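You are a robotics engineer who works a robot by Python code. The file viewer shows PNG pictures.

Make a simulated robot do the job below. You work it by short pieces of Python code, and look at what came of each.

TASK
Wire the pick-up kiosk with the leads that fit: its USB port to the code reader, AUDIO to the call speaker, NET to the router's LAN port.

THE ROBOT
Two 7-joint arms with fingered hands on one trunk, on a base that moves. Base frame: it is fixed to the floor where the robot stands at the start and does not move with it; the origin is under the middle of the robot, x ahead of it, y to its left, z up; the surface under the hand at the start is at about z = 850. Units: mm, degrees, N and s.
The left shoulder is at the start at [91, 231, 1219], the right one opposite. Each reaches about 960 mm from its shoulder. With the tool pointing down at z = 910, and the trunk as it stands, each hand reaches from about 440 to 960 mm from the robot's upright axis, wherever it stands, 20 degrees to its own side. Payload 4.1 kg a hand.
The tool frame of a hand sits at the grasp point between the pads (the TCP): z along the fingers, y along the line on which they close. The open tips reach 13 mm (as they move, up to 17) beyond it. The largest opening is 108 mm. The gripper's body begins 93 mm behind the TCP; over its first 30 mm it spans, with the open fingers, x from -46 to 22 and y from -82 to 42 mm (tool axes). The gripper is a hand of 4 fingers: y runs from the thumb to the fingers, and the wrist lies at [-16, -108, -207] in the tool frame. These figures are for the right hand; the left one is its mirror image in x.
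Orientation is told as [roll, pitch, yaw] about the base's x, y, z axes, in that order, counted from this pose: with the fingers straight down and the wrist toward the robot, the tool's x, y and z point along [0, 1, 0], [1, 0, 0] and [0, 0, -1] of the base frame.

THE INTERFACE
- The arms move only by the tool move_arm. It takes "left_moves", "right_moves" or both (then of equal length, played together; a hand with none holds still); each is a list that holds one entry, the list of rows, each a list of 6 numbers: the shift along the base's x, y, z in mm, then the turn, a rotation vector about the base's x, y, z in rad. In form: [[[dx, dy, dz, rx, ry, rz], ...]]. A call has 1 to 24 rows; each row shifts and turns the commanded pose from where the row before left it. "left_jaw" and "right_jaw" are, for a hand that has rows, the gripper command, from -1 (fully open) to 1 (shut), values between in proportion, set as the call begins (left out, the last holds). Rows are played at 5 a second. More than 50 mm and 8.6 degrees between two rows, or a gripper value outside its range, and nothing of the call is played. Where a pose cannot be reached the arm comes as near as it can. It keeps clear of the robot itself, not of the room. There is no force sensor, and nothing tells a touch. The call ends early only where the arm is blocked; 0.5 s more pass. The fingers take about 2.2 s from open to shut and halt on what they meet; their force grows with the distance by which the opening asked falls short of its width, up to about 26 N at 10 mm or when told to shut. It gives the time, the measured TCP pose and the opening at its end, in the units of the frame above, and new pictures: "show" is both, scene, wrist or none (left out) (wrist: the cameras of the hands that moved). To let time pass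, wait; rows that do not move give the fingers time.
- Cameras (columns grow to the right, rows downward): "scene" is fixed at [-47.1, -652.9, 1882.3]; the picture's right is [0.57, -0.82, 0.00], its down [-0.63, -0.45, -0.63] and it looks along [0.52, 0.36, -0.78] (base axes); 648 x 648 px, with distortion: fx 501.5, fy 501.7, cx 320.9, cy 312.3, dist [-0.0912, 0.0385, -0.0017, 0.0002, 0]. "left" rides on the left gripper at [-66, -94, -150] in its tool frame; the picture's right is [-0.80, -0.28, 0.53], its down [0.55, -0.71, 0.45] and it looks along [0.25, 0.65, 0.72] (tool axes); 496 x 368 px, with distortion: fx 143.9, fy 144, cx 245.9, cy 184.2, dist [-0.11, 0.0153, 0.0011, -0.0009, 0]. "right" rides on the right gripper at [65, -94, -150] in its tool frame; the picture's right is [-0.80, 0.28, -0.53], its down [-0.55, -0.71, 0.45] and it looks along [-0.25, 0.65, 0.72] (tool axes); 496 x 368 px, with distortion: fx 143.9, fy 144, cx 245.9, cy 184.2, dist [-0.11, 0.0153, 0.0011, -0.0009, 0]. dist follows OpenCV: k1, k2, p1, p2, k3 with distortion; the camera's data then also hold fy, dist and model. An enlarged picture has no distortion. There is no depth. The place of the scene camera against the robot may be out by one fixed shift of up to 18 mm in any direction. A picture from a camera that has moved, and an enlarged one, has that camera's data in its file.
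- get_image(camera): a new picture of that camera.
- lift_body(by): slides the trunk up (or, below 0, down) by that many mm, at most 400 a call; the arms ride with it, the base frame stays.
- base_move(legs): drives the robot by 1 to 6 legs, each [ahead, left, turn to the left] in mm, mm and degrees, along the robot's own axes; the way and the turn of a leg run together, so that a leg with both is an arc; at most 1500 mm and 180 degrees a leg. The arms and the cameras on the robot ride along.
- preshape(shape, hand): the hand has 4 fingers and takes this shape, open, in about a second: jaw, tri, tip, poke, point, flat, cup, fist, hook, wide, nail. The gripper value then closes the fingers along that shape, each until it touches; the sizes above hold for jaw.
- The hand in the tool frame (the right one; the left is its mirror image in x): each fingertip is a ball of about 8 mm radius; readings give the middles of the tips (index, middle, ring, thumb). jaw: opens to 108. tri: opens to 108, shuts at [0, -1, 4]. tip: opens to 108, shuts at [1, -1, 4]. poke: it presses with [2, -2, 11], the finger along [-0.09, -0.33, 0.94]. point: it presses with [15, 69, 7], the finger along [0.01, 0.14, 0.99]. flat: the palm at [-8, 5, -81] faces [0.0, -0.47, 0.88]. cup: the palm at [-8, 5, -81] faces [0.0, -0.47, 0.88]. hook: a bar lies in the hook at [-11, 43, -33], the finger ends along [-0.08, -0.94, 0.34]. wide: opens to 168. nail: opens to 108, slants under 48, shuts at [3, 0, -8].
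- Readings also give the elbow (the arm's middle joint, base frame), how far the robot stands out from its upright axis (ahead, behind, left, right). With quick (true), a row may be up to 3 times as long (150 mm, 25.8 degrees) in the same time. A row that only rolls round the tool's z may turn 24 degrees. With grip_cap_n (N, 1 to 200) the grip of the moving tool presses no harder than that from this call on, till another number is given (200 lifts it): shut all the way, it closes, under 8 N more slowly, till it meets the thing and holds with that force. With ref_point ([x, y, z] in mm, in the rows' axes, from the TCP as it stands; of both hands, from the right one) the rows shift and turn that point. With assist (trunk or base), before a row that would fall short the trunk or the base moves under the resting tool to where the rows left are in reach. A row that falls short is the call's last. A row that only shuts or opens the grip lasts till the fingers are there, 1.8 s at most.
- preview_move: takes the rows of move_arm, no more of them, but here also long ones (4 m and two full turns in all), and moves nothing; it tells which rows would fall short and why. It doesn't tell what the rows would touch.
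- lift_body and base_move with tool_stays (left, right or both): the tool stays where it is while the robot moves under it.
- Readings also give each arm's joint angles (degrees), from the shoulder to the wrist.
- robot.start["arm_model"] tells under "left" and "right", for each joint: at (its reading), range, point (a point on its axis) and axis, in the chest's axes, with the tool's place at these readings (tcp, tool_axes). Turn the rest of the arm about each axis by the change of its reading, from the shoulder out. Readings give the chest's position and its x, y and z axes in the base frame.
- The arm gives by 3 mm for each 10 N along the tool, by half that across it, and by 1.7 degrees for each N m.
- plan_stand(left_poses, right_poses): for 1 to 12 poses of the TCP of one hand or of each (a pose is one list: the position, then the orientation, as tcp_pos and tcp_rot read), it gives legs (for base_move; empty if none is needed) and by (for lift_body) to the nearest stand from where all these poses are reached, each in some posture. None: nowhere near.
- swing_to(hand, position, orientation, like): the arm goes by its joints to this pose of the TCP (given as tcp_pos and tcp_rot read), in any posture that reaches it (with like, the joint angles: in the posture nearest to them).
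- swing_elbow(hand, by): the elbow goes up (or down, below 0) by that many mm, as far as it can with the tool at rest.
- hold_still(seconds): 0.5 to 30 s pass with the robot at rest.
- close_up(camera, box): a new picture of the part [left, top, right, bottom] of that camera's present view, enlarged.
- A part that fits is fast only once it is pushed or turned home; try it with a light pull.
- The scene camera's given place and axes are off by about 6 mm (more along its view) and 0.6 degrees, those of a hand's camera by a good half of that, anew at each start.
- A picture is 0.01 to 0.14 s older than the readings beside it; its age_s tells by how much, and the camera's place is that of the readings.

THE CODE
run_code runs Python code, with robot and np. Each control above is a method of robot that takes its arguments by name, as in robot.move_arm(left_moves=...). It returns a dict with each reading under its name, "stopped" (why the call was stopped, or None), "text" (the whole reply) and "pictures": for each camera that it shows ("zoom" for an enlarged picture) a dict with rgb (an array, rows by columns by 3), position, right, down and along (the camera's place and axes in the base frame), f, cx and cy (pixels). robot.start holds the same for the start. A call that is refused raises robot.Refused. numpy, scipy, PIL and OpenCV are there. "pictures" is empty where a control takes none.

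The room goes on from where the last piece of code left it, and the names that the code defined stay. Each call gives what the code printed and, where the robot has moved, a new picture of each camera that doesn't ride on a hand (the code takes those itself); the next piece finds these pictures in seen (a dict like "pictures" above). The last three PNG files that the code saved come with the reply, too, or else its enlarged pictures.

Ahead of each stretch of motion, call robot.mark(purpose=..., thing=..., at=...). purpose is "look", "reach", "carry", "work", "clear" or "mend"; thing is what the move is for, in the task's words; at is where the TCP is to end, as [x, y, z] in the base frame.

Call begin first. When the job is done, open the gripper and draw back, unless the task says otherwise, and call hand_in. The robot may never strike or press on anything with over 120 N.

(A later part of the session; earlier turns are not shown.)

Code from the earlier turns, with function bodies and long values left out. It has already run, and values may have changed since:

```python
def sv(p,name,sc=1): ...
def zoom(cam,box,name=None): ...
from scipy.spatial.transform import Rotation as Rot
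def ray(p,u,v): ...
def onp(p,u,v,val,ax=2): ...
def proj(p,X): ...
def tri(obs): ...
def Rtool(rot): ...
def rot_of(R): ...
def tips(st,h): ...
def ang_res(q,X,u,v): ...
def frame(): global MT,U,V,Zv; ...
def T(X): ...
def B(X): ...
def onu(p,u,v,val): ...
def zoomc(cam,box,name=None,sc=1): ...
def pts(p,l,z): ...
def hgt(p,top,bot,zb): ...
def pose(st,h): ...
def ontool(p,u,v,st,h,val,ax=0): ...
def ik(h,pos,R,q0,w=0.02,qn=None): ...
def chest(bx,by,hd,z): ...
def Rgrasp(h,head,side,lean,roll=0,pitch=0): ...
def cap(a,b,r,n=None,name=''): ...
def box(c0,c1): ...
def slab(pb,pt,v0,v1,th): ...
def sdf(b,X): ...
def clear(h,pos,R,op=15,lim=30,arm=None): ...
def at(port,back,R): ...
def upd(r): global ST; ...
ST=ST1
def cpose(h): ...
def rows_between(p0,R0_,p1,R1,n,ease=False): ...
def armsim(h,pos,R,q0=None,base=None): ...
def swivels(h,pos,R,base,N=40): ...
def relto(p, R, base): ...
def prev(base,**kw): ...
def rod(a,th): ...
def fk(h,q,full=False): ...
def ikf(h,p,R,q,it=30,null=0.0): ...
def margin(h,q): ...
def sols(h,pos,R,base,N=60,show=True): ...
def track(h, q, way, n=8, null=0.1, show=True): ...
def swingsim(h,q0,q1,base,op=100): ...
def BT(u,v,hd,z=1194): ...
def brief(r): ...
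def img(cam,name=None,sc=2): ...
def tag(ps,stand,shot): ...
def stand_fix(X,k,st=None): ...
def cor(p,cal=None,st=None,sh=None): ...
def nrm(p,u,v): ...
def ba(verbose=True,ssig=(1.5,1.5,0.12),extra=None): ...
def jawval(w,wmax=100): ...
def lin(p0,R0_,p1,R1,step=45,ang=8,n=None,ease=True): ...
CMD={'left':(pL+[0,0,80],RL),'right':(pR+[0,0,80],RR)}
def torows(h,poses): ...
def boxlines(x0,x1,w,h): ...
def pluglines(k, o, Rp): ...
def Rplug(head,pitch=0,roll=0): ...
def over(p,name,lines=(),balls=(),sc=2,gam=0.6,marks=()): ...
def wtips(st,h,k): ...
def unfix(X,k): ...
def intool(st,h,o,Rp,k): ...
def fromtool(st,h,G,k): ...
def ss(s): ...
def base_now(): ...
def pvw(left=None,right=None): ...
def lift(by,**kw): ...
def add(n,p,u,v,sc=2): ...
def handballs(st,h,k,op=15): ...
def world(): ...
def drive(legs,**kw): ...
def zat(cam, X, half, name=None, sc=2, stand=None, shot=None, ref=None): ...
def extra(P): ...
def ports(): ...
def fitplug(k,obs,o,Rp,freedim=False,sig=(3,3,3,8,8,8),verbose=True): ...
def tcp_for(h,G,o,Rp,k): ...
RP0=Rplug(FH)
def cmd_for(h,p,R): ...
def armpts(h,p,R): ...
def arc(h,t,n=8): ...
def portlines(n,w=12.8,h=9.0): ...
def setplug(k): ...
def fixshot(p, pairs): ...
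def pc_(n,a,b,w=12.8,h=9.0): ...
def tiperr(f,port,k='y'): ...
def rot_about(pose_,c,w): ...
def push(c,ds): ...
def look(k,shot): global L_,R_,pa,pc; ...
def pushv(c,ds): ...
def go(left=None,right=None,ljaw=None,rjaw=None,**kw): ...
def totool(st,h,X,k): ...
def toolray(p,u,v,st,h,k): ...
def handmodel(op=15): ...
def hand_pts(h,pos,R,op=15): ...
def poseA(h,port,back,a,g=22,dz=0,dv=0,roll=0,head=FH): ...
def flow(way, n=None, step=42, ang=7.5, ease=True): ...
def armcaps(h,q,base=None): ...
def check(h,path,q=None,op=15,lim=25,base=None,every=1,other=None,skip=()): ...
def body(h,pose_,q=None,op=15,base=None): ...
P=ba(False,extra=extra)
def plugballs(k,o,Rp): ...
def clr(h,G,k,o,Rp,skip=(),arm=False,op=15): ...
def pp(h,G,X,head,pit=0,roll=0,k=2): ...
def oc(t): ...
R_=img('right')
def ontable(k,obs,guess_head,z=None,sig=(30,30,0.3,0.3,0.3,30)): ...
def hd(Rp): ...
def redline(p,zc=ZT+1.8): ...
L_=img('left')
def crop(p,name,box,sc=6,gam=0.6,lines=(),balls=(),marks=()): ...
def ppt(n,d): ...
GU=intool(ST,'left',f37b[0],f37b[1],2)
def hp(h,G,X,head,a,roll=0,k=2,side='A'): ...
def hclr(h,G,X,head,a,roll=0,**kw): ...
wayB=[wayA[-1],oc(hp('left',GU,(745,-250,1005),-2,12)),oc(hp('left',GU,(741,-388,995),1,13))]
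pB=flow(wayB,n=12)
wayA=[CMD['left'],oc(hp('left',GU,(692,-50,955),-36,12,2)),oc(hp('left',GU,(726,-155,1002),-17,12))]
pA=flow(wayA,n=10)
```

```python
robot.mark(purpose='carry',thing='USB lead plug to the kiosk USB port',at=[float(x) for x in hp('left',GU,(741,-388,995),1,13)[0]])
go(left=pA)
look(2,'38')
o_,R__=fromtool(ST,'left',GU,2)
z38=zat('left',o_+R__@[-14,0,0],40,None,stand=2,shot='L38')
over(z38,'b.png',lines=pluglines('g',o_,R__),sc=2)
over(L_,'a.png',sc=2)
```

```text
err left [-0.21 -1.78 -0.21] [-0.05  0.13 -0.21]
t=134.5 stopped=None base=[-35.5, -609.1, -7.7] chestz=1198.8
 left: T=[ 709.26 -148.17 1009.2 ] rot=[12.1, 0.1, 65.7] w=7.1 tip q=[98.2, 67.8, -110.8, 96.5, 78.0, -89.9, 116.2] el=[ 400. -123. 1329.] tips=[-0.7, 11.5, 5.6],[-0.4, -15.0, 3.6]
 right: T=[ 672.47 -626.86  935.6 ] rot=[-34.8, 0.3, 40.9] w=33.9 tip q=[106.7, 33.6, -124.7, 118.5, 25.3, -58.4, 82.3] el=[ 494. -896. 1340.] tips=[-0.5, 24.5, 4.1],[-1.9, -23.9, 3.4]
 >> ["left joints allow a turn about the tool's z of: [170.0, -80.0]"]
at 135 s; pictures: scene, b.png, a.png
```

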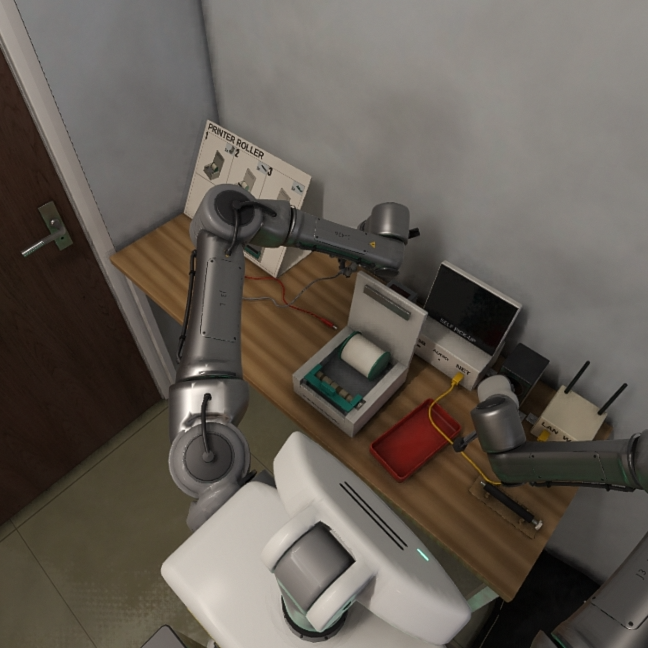

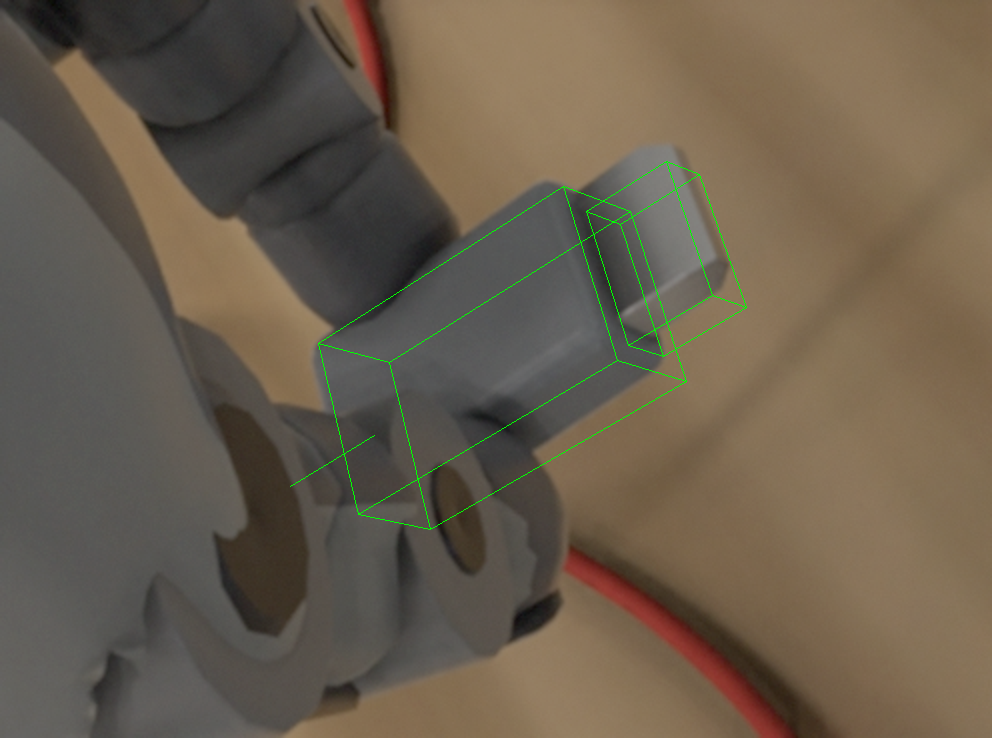

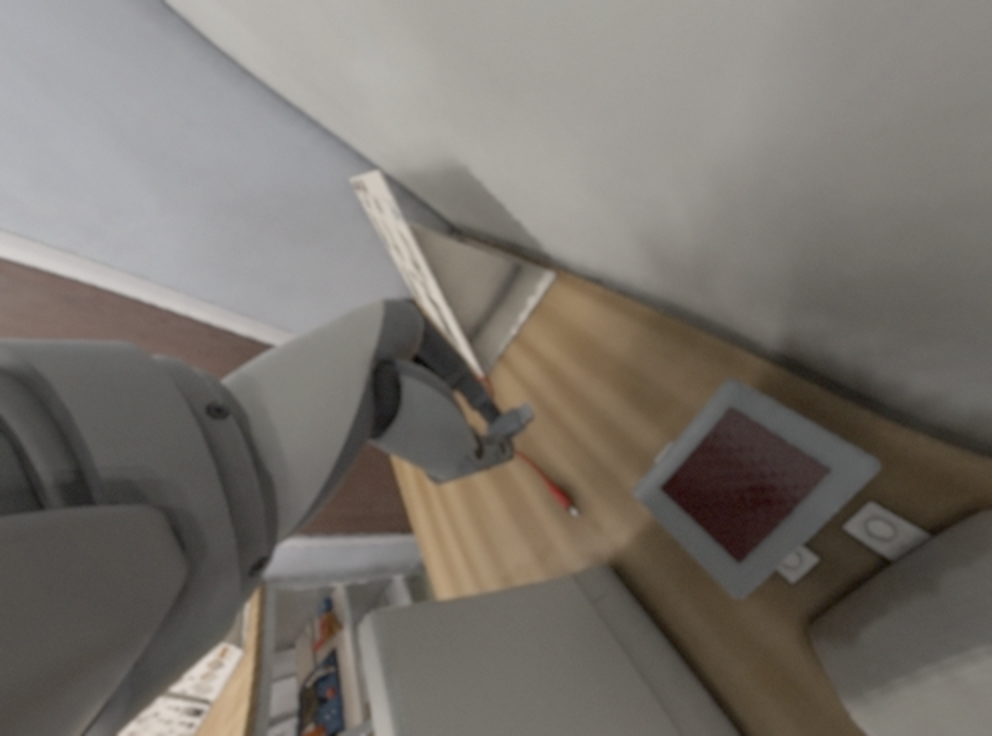

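```python
f38=fitplug('g',[(z38,'f+t',549,183),(z38,'r+t',316,352),(z38,'f-b',661,362),(z38,'c+t',645,146),(z38,'c-b',720,296),(z38,'b-t',621,320),(z38,'b-b',658,336)],o_,R__,sig=(1,1,1,15,15,15))
GU=intool(ST,'left',f38[0],f38[1],2);print(GU,((wtips(ST,'left',2)-f38[0])@f38[1])[[0,3]])
off=np.array([-0.5,-1.,0.5])
wayB=[CMD['left'],oc(hp('left',GU,(745,-250,1005),-2,12)),oc(hp('left',GU,(738,-388,990),0,13))]
pB=flow(wayB,n=12)
check('left',pB,every=2,lim=30,other=body('right',cpose('right')))
pvw(left=pB)
```

```text
plug at [ 726.47 -155.13 1000.8 ] roll,pitch(up),head [ -1.83  -1.82 -19.54] delta [-0.62  1.52  0.41 -2.64  0.51  3.69] dims [27.41 15.29  8.93  8.21 11.78  4.48 10.  ] 
 res [0.1 0.  0.3 0.3 1.2 0.7 0.7]
(array([-18.19,  -0.46,   4.69]), array([[-0.98, -0.05,  0.18],
       [-0.04,  1.  ,  0.03],
       [-0.18,  0.02, -0.98]])) [[-17.84  11.18   2.55]
 [-16.71 -15.35   3.81]]
0 [ 713. -160. 1011.] q [  98.   65. -111.   94.   80.  -91.  118.] e 0.0 []
2 [ 720. -197. 1012.] q [ 101.   59. -113.   91.   87.  -93.  124.] e 0.0 []
4 [ 727. -242. 1013.] q [ 104.   52. -116.   86.   95.  -94.  130.] e 0.0 []
6 [ 730. -289. 1011.] q [ 106.   46. -117.   84.  100.  -94.  133.] e 0.0 []
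8 [ 728. -334. 1007.] q [ 107.   41. -118.   83.  105.  -94.  136.] e 0.0 []
10 [ 723. -371. 1001.] q [ 108.   37. -119.   82.  108.  -94.  139.] e 0.0 []
11 [ 721. -385.  998.] q [ 109.   35. -119.   81.  109.  -94.  140.] e 0.0 ['lid:ring=29']
left_moves max step 23.8 3.4
every row is in reach
at 135 s; pictures: scene
```

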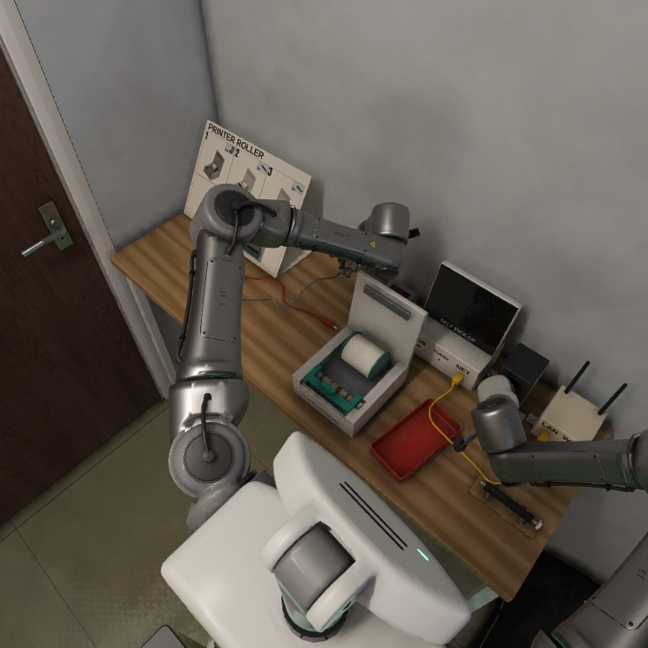

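```python
go(left=pB)
look(2,'39')
o_,R__=fromtool(ST,'left',GU,2)
z39=zat('left',o_+R__@[-14,0,0],40,None,stand=2,shot='L39')
over(z39,'b.png',lines=pluglines('g',o_,R__),sc=2)
y39=zat('right',o_+R__@[-14,0,0],40,None,stand=2,shot='R39')
over(y39,'c.png',lines=pluglines('g',o_,R__),sc=2)
over(R_,'a.png',sc=2)
```

```text
err left [-3.13 -2.97  0.39] [-0.17  0.22 -0.21]
t=137.9 stopped=None base=[-35.5, -609.1, -7.7] chestz=1197.6
 left: T=[ 717.62 -388.22  998.7 ] rot=[13.2, 0.2, 82.7] w=7.4 tip q=[102.7, 39.6, -106.9, 84.1, 101.9, -102.2, 143.2] el=[ 495. -293. 1323.] tips=[-0.7, 11.5, 5.6],[-0.4, -15.0, 3.6]
 right: T=[ 672.06 -626.81  935.7 ] rot=[-34.8, 0.3, 40.9] w=33.9 tip q=[107.0, 33.6, -124.6, 118.7, 25.5, -58.5, 82.3] el=[ 491. -895. 1336.] tips=[-0.5, 24.5, 4.1],[-1.9, -23.9, 3.4]
 >> ["left joints allow a turn about the tool's z of: [220.0, -50.0]"]
at 138 s; pictures: scene, b.png, c.png, a.png
```

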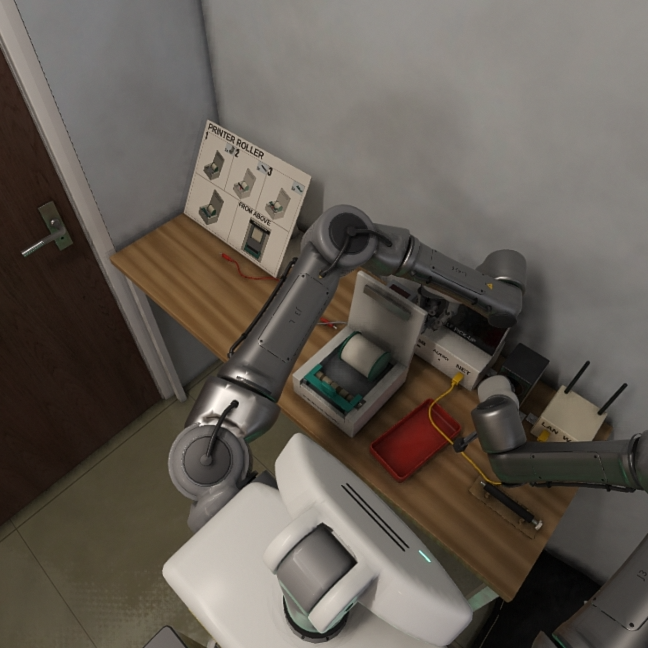

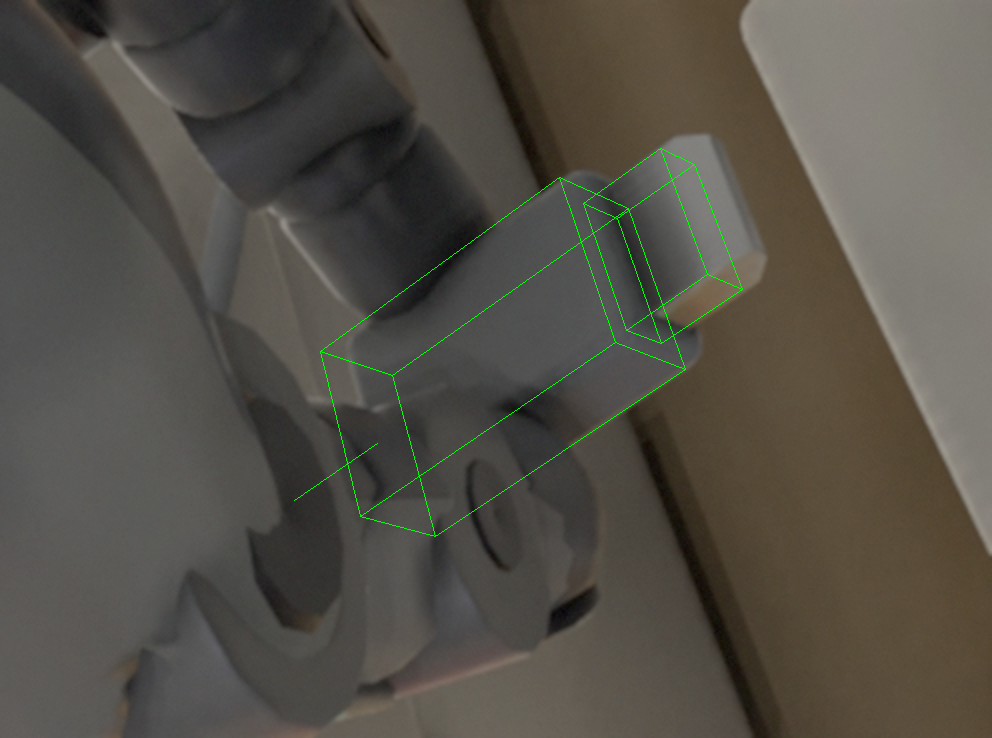

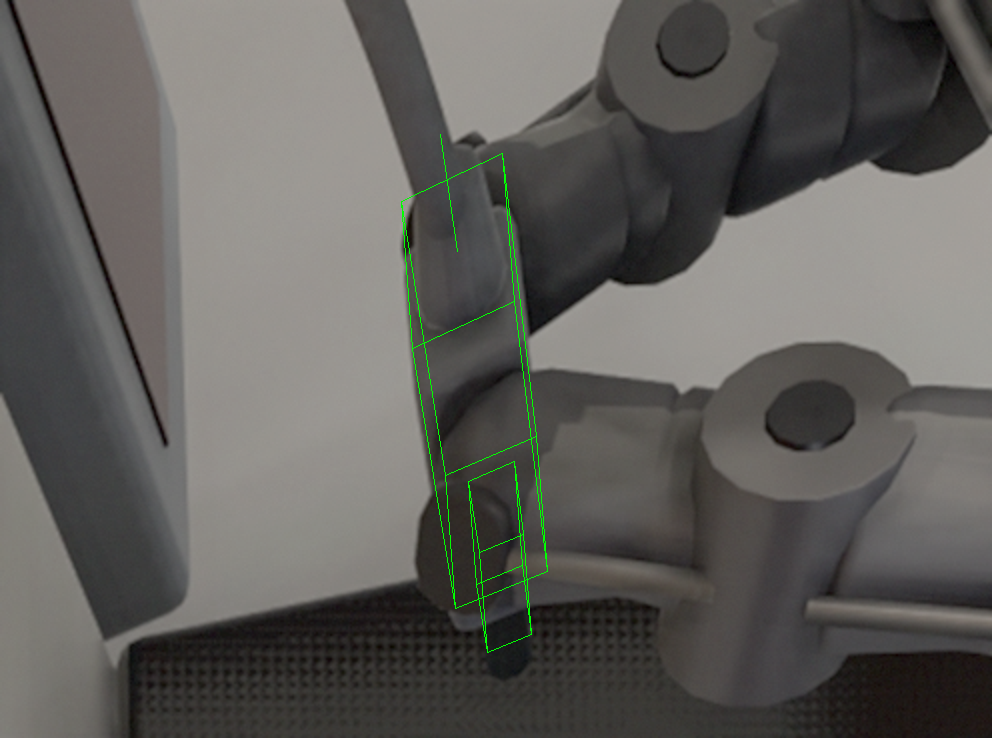

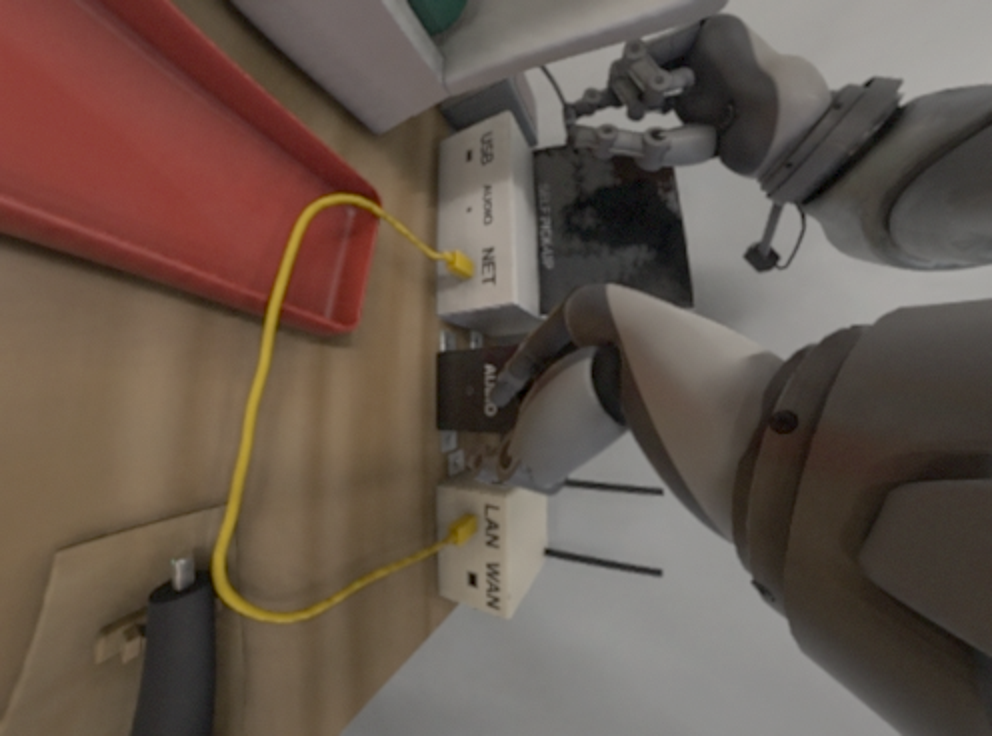

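```python
r=robot.get_image(camera='left');print([k for k in r.keys()]);print(r['text'][:600])
p=r['pictures']['left'];print(p['position'],L_['position'],z39['position'])
t,R=cpose('left');print(R.T@(np.array(p['position'])-t))
crop(y39,'a.png',(330,100,630,700),sc=4,gam=0.5)
```

```text
['stopped', 'text', 'taken', 'pictures']
taken
[ 750.7 -579.1 1131.3] [ 750.7 -579.1 1131.3] [ 750.7 -579.1 1131.3]
[ -67.06  -92.51 -151.6 ]
at 138 s; pictures: _t.png, a.png
```

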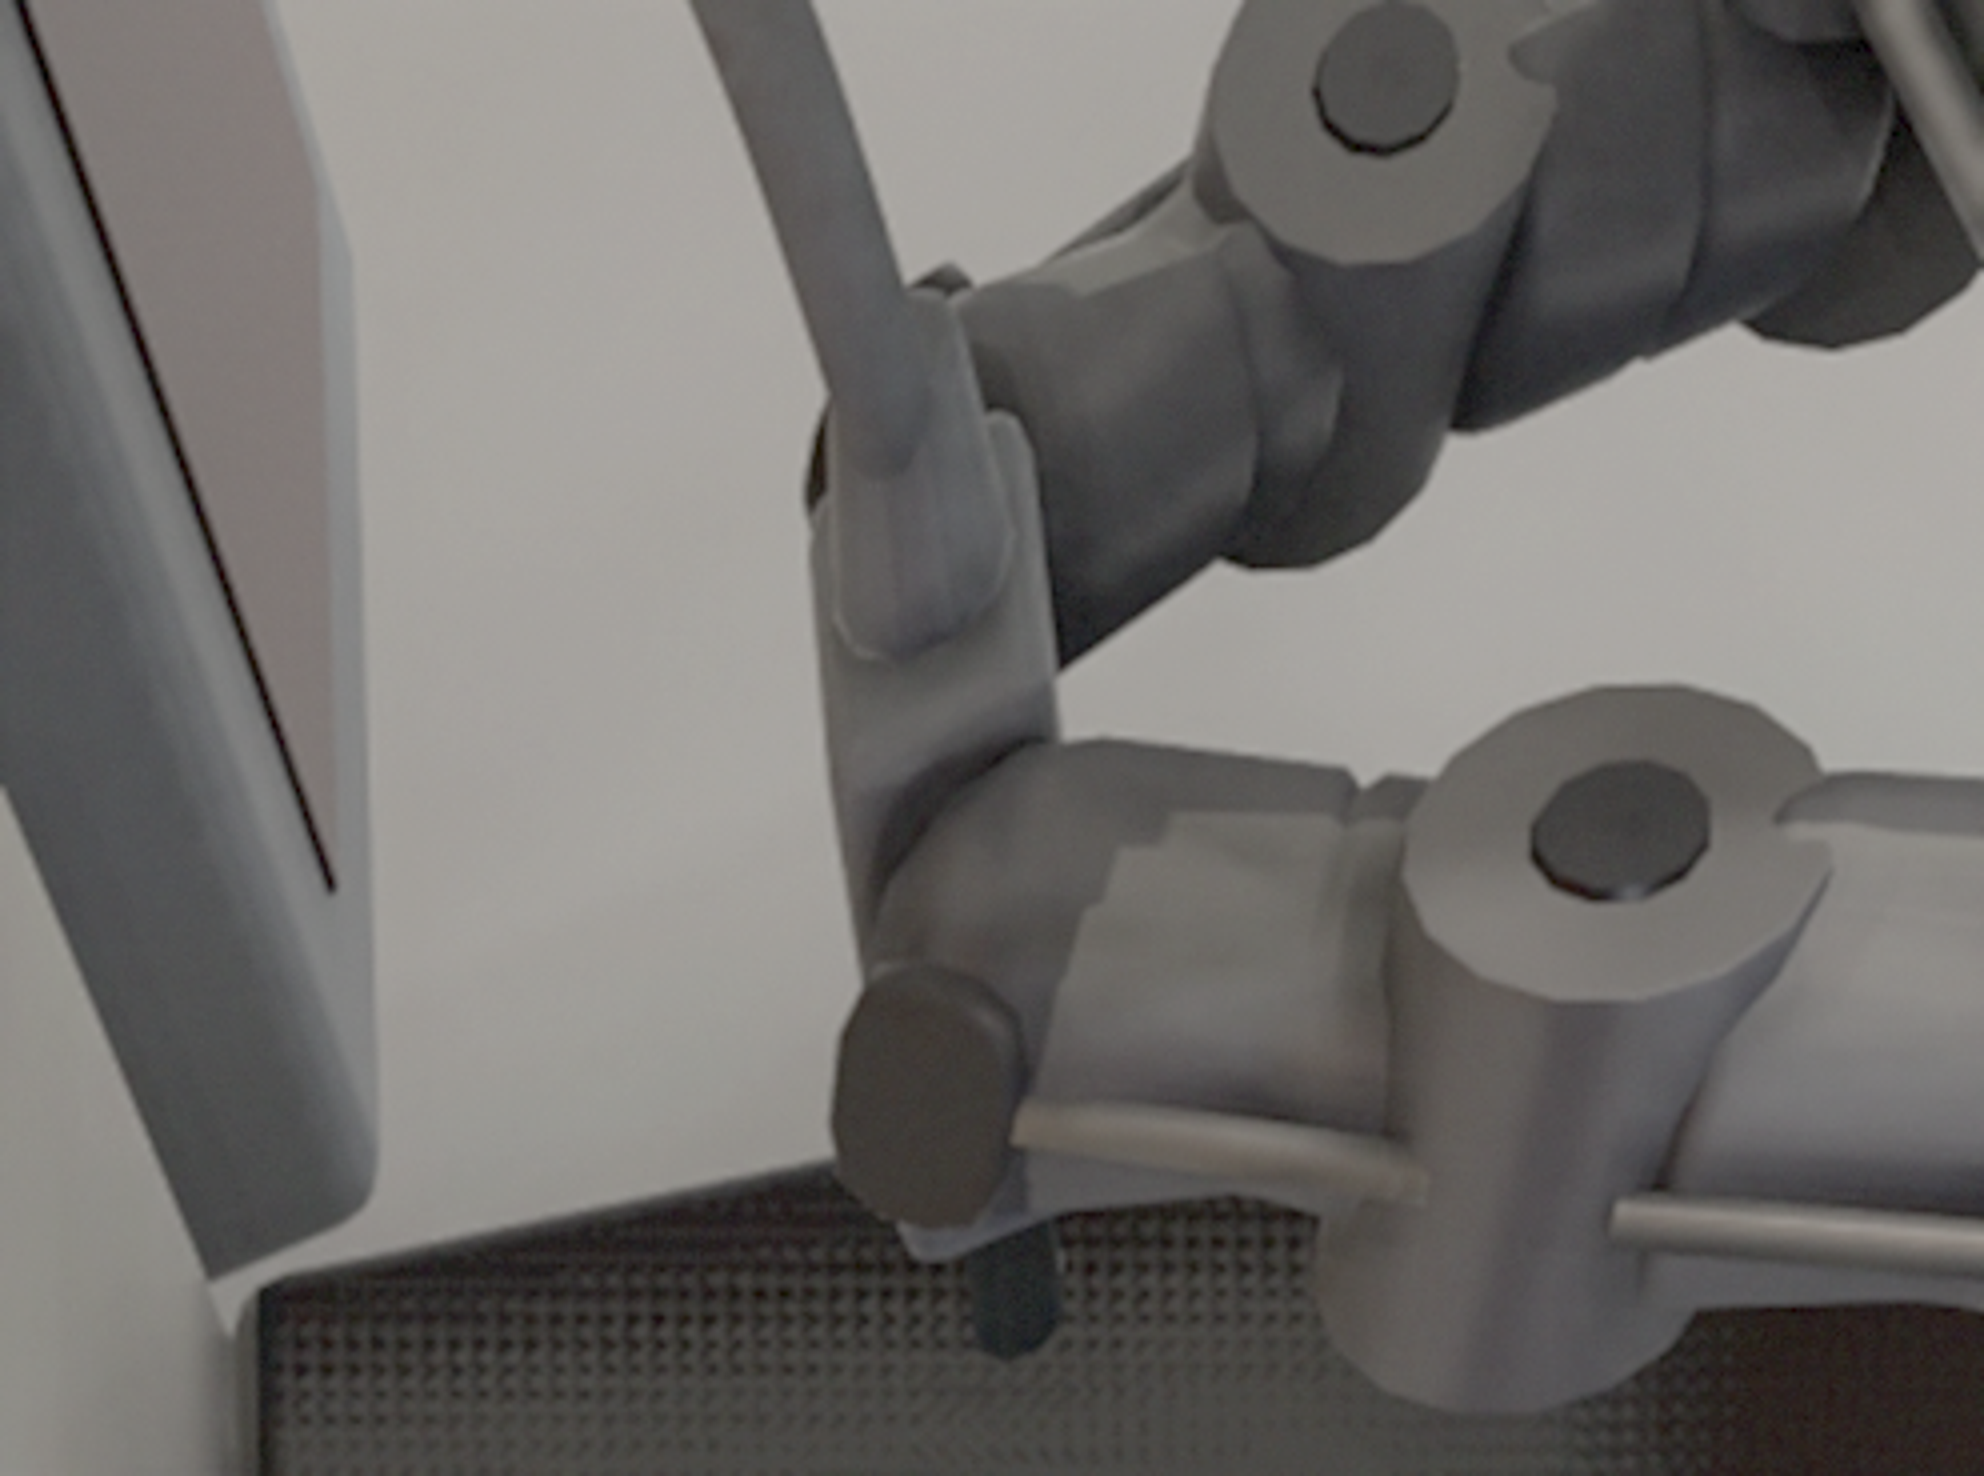

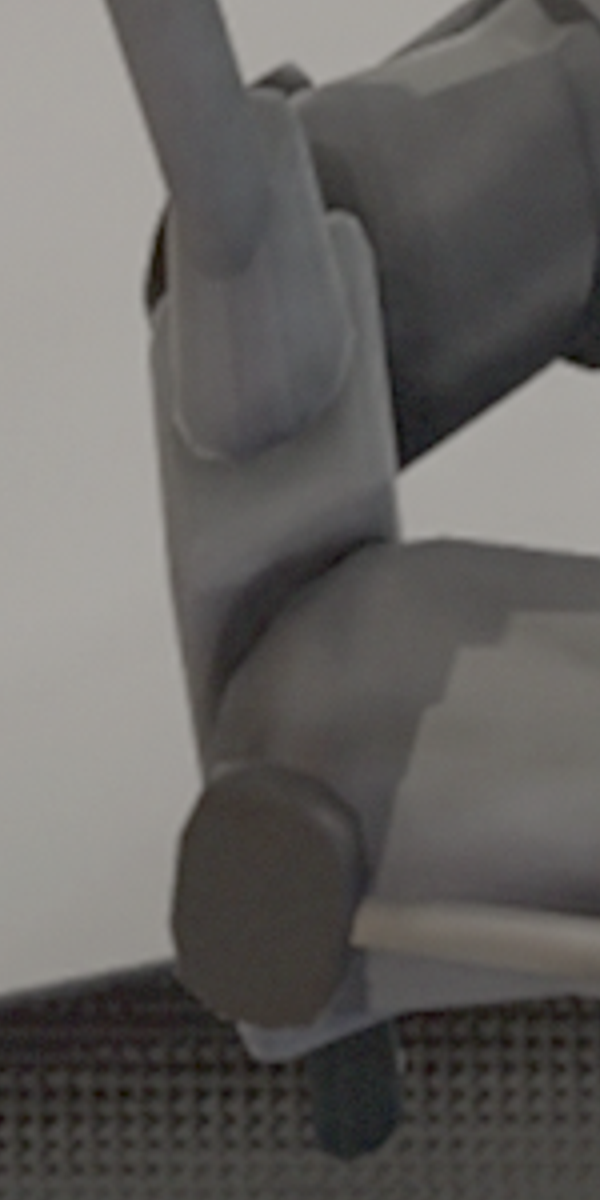

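```python
s0=robot.start
MNT={}
for h in ('left','right'):
    p=s0['pictures'][h];t,R=pose(s0,h);u_,_,vt=np.linalg.svd(np.stack([p['right'],p['down'],p['along']],1));A=u_@vt
    MNT[h]=(R.T@(np.array(p['position'])-t),R.T@A);print(h,MNT[h])
def camtool(p):
    h=p['cam'];u_,_,vt=np.linalg.svd(np.stack([p['right'],p['down'],p['along']],1));R=(u_@vt)@MNT[h][1].T;return np.array(p['position'])-R@MNT[h][0],R
t,R=camtool(L_);print(T(t),T(cpose('left')[0]),np.degrees(Rot.from_matrix(R@cpose('left')[1].T).as_rotvec()))
print(L_['right'],L_['down'],L_['along'])
yk=zat('right',P['USB']+[0,0,0],40,None,stand=2,shot='R39')
over(yk,'a.png',lines=portlines('USB',13.5,5.8),sc=2)
over(z39,'b.png',sc=2)
```

```text
left (array([ -67.2 ,  -95.52, -149.37]), array([[-0.8 ,  0.55,  0.25],
       [-0.28, -0.71,  0.65],
       [ 0.53,  0.45,  0.72]]))
right (array([  65.6 ,  -93.23, -151.28]), array([[-0.8 , -0.55, -0.25],
       [ 0.28, -0.71,  0.65],
       [-0.53,  0.45,  0.72]]))
[ 718.13 -385.49 1000.58] [ 717.62 -388.22  998.7 ] [-0.11 -0.06  0.03]
[ 0.61 -0.37 -0.7 ] [-0.72 -0.62 -0.31] [-0.32  0.69 -0.65]
at 138 s; pictures: a.png, b.png
```

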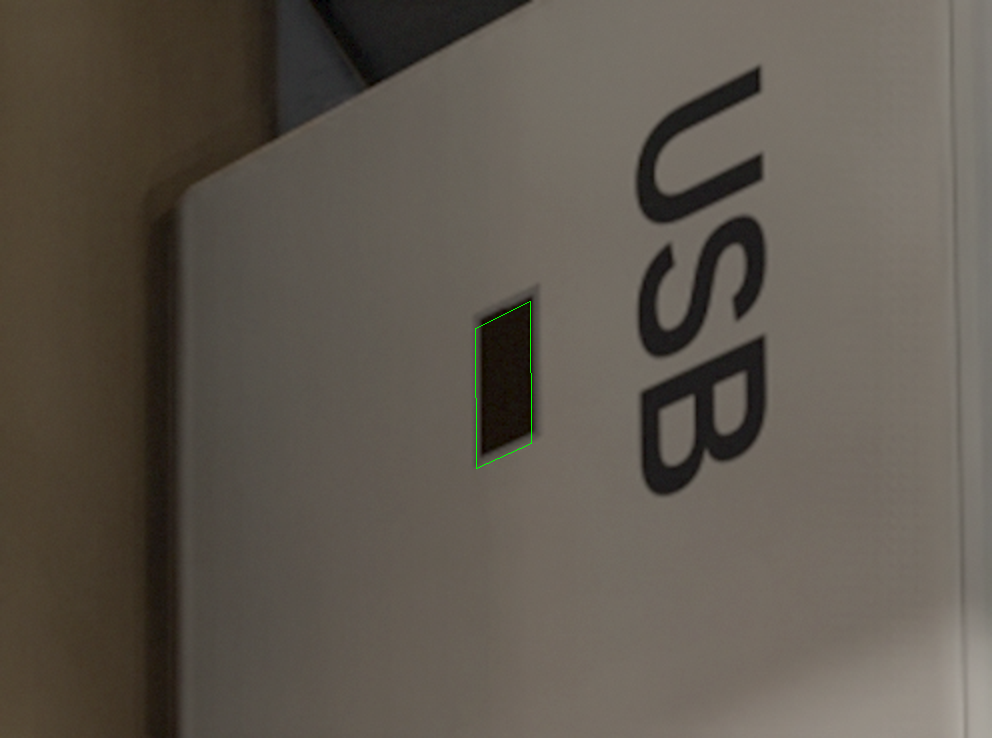

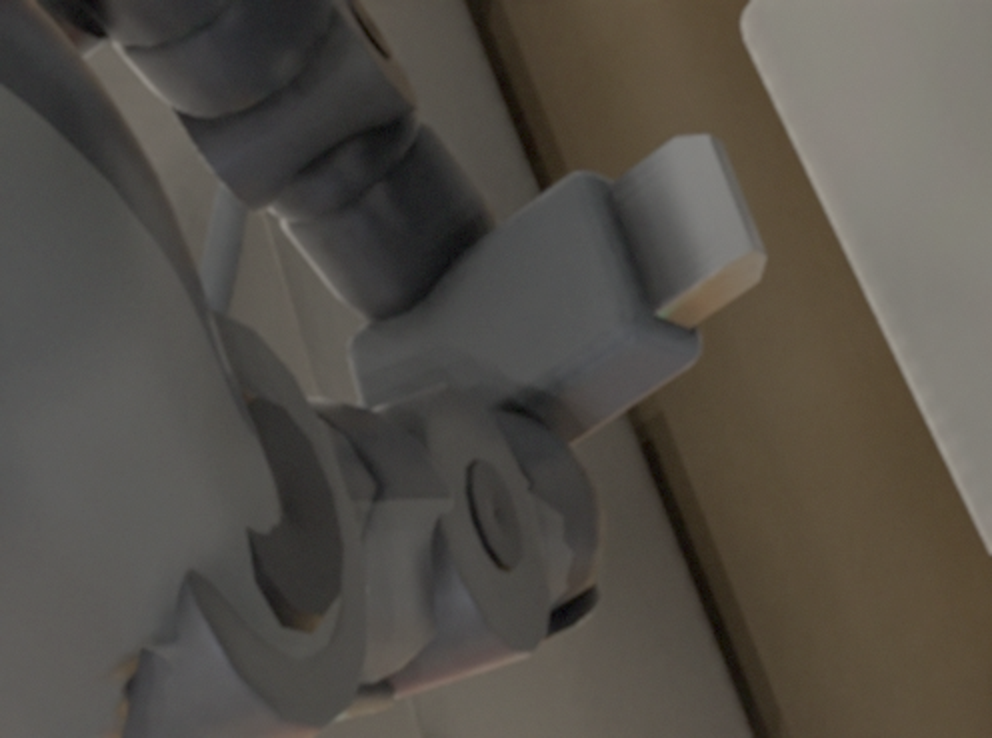

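```python
MNT['left']=(np.array([-66.,-94,-150]),MNT['left'][1]);MNT['right']=(np.array([65.,-94,-150]),MNT['right'][1])
fixshot(yk,[(pc_('USB',1,-1,13.5,5.8),481,319),(pc_('USB',1,1,13.5,5.8),533,295),(pc_('USB',-1,1,13.5,5.8),534,433),(pc_('USB',-1,-1,13.5,5.8),482,456)])
print(T(cor(yk)['position']),T(cor(L_)['position']))
obL=[(z39,'f+t',577,173),(z39,'r+t',351,342),(z39,'f-b',699,356),(z39,'c+t',677,136),(z39,'c-b',758,281),(z39,'b-t',657,314),(z39,'b-b',693,328)]
obR=[(y39,'r+t',510,208),(y39,'f-b',461,628),(y39,'tip',506,668),(y39,'r0',462,275)]
fL=fitplug('g',obL,o_,R__,sig=(2,2,2,15,15,15))
f39=fitplug('g',obL+obR,o_,R__,sig=(5,5,5,15,15,15))
over(y39,'a.png',lines=pluglines('g',f39[0],f39[1]),balls=[(x,8) for x in wtips(ST,'left',2)[[0,3]]],sc=2)
over(z39,'b.png',lines=pluglines('g',f39[0],f39[1]),balls=[(x,8) for x in wtips(ST,'left',2)[[0,3]]],sc=2)
print(intool(ST,'left',f39[0],f39[1],2))
```

```text
R39 shot [-0.03  0.3  -0.04 -0.07 -0.02 -0.07] res [-0.2 -0.   0.2 -0.4  0.2  0.1 -0.2  0.4]
[ 508.23 -606.43 1020.22] [ 821.58 -484.15 1134.29]
plug at [ 736.86 -390.09  989.22] roll,pitch(up),head [ 1.17 -1.37 -3.3 ] delta [ 1.8   0.32 -0.66  3.17 -1.54 -0.77] dims [27.41 15.29  8.93  8.21 11.78  4.48 10.  ] 
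 res [0.2 0.  0.4 0.1 0.6 0.7 0.7]
plug at [ 737.78 -391.01  989.66] roll,pitch(up),head [ 0.64 -2.91 -3.23] delta [ 2.73 -0.57 -0.21  2.65  0.01 -0.68] dims [27.41 15.29  8.93  8.21 11.78  4.48 10.  ] 
 res [0.9 0.1 0.7 1.  1.3 0.6 0.4 2.  1.1 5.2 0.3]
(array([-20.88,  -1.14,   4.4 ]), array([[-0.98, -0.05,  0.18],
       [-0.05,  1.  , -0.02],
       [-0.18, -0.03, -0.98]]))
at 138 s; pictures: a.png, b.png
```

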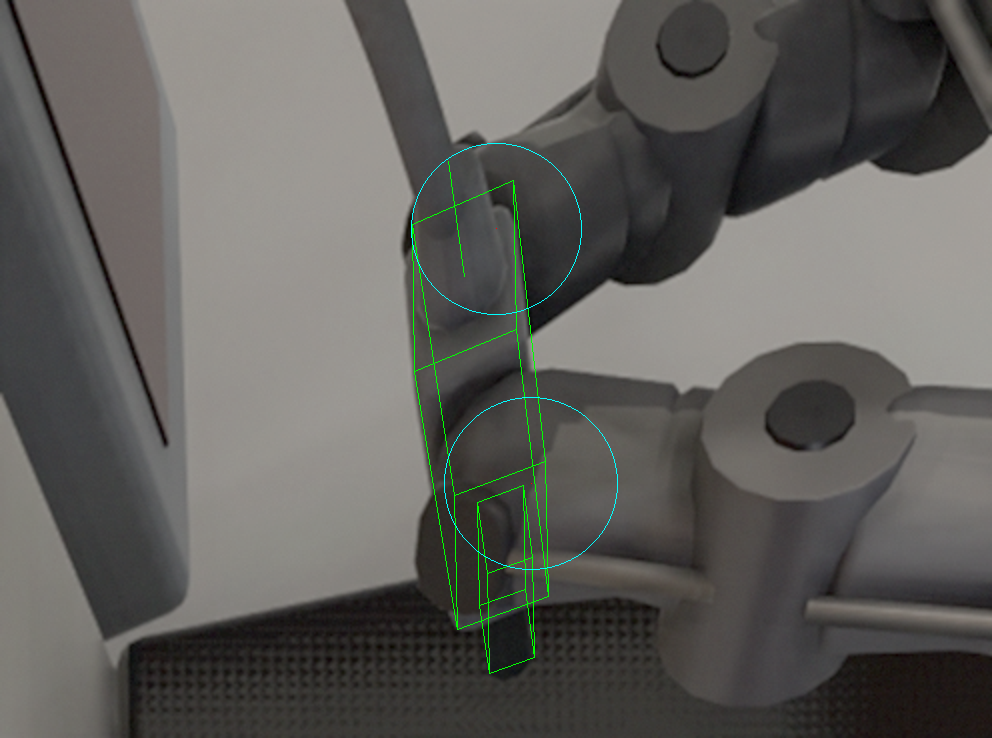

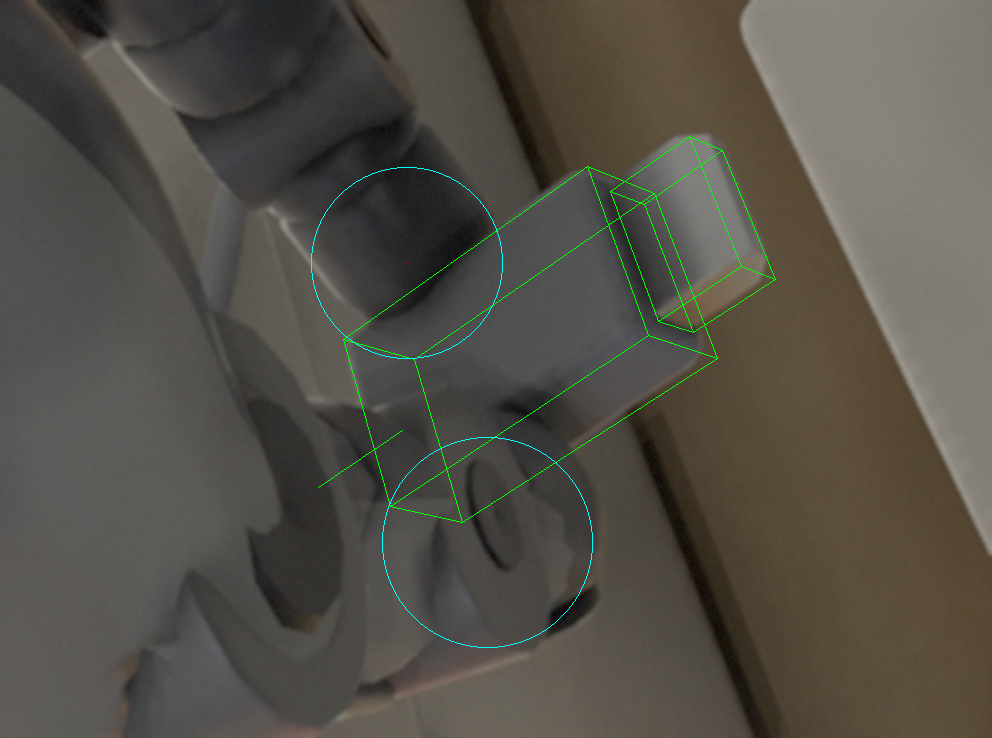

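```python
GU=(np.array([-19.3,-1.0,4.5]),intool(ST,'left',f39[0],f39[1],2)[1])
print('cmd-frame error now',T(fromtool({**ST},'left',GU,2)[0]),T(f39[0]))
# where the plug is, against where the command alone would put it
tc,Rc_=CMD['left'];tcw,Rz=stand_fix(tc,2);off=f39[0]-(tcw+Rz@Rc_@GU[0]);print('off',T(off))
DESC=[((724,-391,965),0,14),((710,-392,940),0,13.5),((708.5,-386,914),0.5,12),((708.5,-377,890.3),1,10)]
for X,hh,a in DESC+[((714,-376.6,890),1,9),((719,-376.6,890),1,8),((724.4,-376.6,890),1,7),((724.4,-376.6,890),0,6)]:
    s,c=hclr('left',GU,np.array(X,float),hh,a);print(X,hh,a,s,{k:float(v) for k,v in c.items()})
```

```text
cmd-frame error now [ 736.21 -390.86  989.92] [ 737.78 -391.01  989.66]
off [-1.61 -3.2   0.07]
(724, -391, 965) 0 14 plug r,p,h 1 -4 -3 {}
(710, -392, 940) 0 13.5 plug r,p,h 1 -3 -3 {'lid:ring': 9.8, 'lid:hyp': 12.3, 'lid:palm': 10.7, 'kiosk:plug': 6.2, 'screen:cam': 9.0}
(708.5, -386, 914) 0.5 12 plug r,p,h 1 -2 -3 {'lid:ring': 11.2, 'lid:hyp': 8.5, 'lid:palm': 10.3, 'kiosk:plug': 5.1, 'screen:cam': 6.9}
(708.5, -377, 890.3) 1 10 plug r,p,h 1 0 -2 {'lid:ring': 12.6, 'lid:hyp': 4.5, 'lid:palm': 9.7, 'kiosk:idxK': 13.0, 'kiosk:plug': 5.1, 'screen:cam': 6.4}
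(714, -376.6, 890) 1 9 plug r,p,h 1 1 -2 {'lid:hyp': 7.6, 'lid:palm': 13.0, 'kiosk:idxK': 8.6, 'kiosk:idxP': 9.8, 'kiosk:plug': -0.4, 'kiosk:thP': 9.8, 'screen:cam': 3.9}
(719, -376.6, 890) 1 8 plug r,p,h 1 2 -2 {'lid:hyp': 10.3, 'kiosk:idx': 11.2, 'kiosk:thB': 12.9, 'kiosk:idxK': 4.5, 'kiosk:th': 10.9, 'kiosk:idxP': 5.5, 'kiosk:plug': -5.4, 'kiosk:thP': 5.8, 'screen:cam': 2.1}
(724.4, -376.6, 890) 1 7 plug r,p,h 1 3 -2 {'lid:hyp': 13.5, 'kiosk:idx': 6.1, 'kiosk:thB': 10.6, 'kiosk:idxK': 0.0, 'kiosk:th': 5.9, 'kiosk:idxP': 0.9, 'kiosk:plug': -10.8, 'kiosk:thP': 1.4, 'screen:cam': -0.2, 'screen:camarm': 13.9}
(724.4, -376.6, 890) 0 6 plug r,p,h 1 4 -3 {'lid:hyp': 10.7, 'kiosk:idx': 6.1, 'kiosk:thB': 11.2, 'kiosk:idxK': 0.2, 'kiosk:th': 6.7, 'kiosk:idxP': 1.1, 'kiosk:plug': -10.8, 'kiosk:thP': 2.6, 'screen:cam': 4.6}
at 138 s; pictures: none, as the robot has not moved
```

```python
def oc1(t): return (t[0]-off,t[1])
way=[CMD['left']]+[oc1(hp('left',GU,X,hh,a)) for X,hh,a in DESC[:2]]
robot.mark(purpose='carry',thing='USB lead plug to the kiosk USB port',at=[float(x) for x in hp('left',GU,*DESC[-1])[0]])
go(left=flow(way,n=6))
look(2,'40')
o_,R__=fromtool(ST,'left',GU,2);print(T(o_))
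y40=zat('right',o_+[0,0,60],130,'a.png',stand=2,shot='R40')
z40=zat('left',o_+R__@[-5,0,0],45,None,stand=2,shot='L40')
over(z40,'b.png',lines=pluglines('g',o_,R__),sc=2)
over(L_,'c.png',sc=2)
```

```text
err left [-1.72 -1.31  0.59] [-0.16  0.32 -0.21]
t=139.7 stopped=None base=[-35.5, -609.1, -7.7] chestz=1195.8
 left: T=[ 691.33 -387.61  949.4 ] rot=[13.8, 0.2, 82.7] w=7.5 tip q=[100.0, 40.1, -108.7, 90.1, 101.1, -98.5, 148.5] el=[ 498. -281. 1307.] tips=[-0.7, 11.5, 5.6],[-0.4, -15.0, 3.6]
 right: T=[ 672.17 -626.9   935.8 ] rot=[-34.8, 0.2, 40.9] w=33.9 tip q=[107.0, 33.7, -124.6, 118.7, 25.6, -58.4, 82.2] el=[ 492. -897. 1332.] tips=[-0.5, 24.5, 4.1],[-1.9, -23.9, 3.4]
 >> ["left joints allow a turn about the tool's z of: [240.0, -60.0]"]
[ 709.84 -390.2   940.43]
at 140 s; pictures: scene, a.png, b.png, c.png
```

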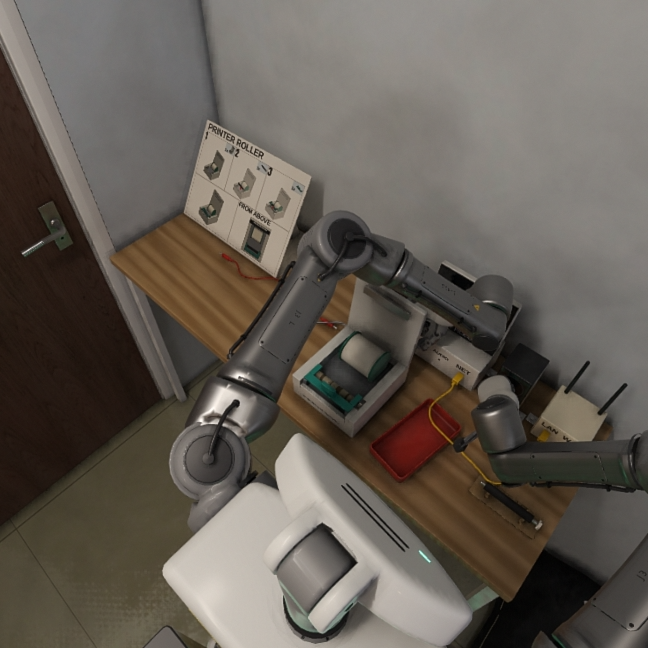

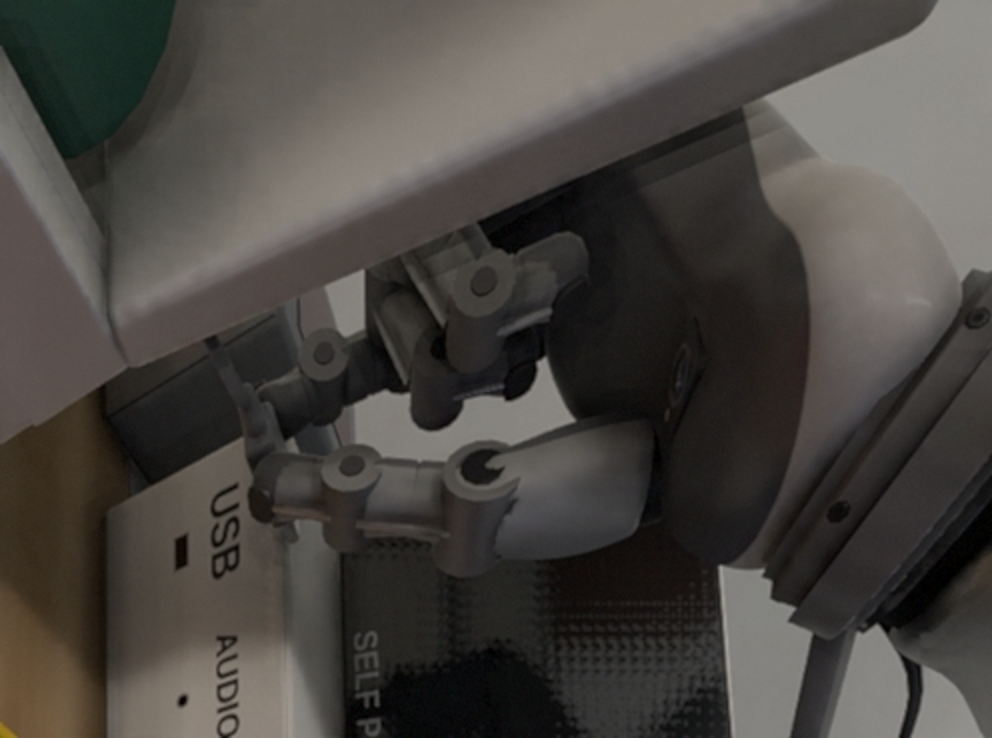

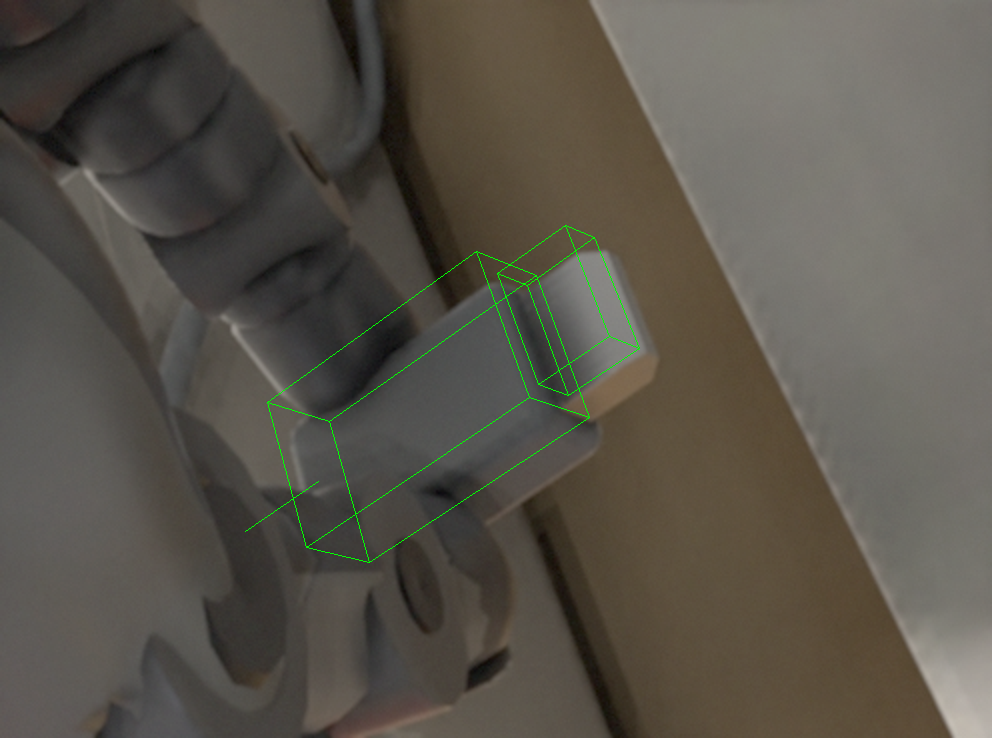

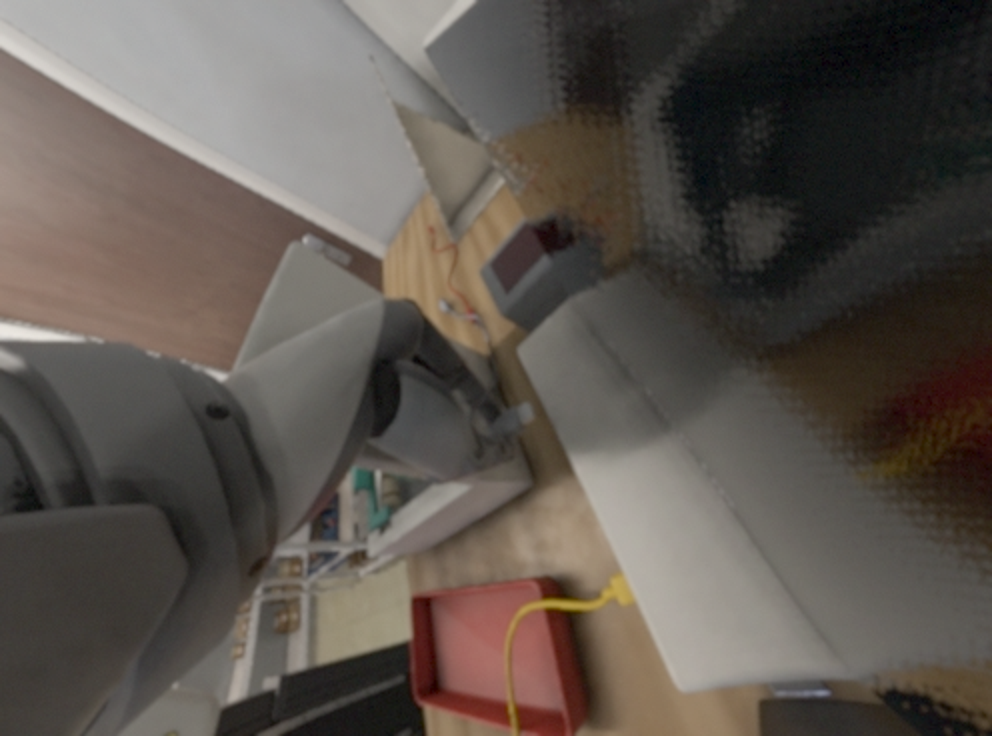

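```python
off=B([-1.0,-2.2,0.3])
way=[CMD['left']]+[oc1(hp('left',GU,X,hh,a)) for X,hh,a in DESC[2:]]
go(left=flow(way,n=6))
look(2,'41')
o_,R__=fromtool(ST,'left',GU,2);print(T(o_))
y41=zat('right',P['USB']+RP0@[-12,0,0],32,None,stand=2,shot='R41')
over(y41,'a.png',sc=2,gam=0.5)
z41=zat('left',o_+R__@[-5,0,0],45,None,stand=2,shot='L41')
over(z41,'b.png',sc=2)
w41=zat('right',o_+[0,0,90],160,'c.png',stand=2,shot='R41')
```

```text
err left [-2.78 -0.73  0.12] [-0.28  0.23  0.09]
t=141.4 stopped=None base=[-35.5, -609.2, -7.7] chestz=1195.8
 left: T=[ 687.62 -373.36  897.9 ] rot=[10.2, 0.3, 84.0] w=7.5 tip q=[95.9, 41.0, -110.4, 92.9, 95.7, -93.4, 154.2] el=[ 495. -268. 1284.] tips=[-0.7, 11.5, 5.6],[-0.4, -15.0, 3.6]
 right: T=[ 672.26 -626.79  935.7 ] rot=[-34.8, 0.3, 40.9] w=33.9 tip q=[107.0, 33.7, -124.6, 118.7, 25.6, -58.4, 82.2] el=[ 492. -897. 1332.] tips=[-0.5, 24.5, 4.1],[-1.9, -23.9, 3.4]
 >> ["left joints allow a turn about the tool's z of: [120.0, -60.0]"]
[ 706.7  -375.54  890.06]
at 141 s; pictures: scene, a.png, b.png, c.png
```

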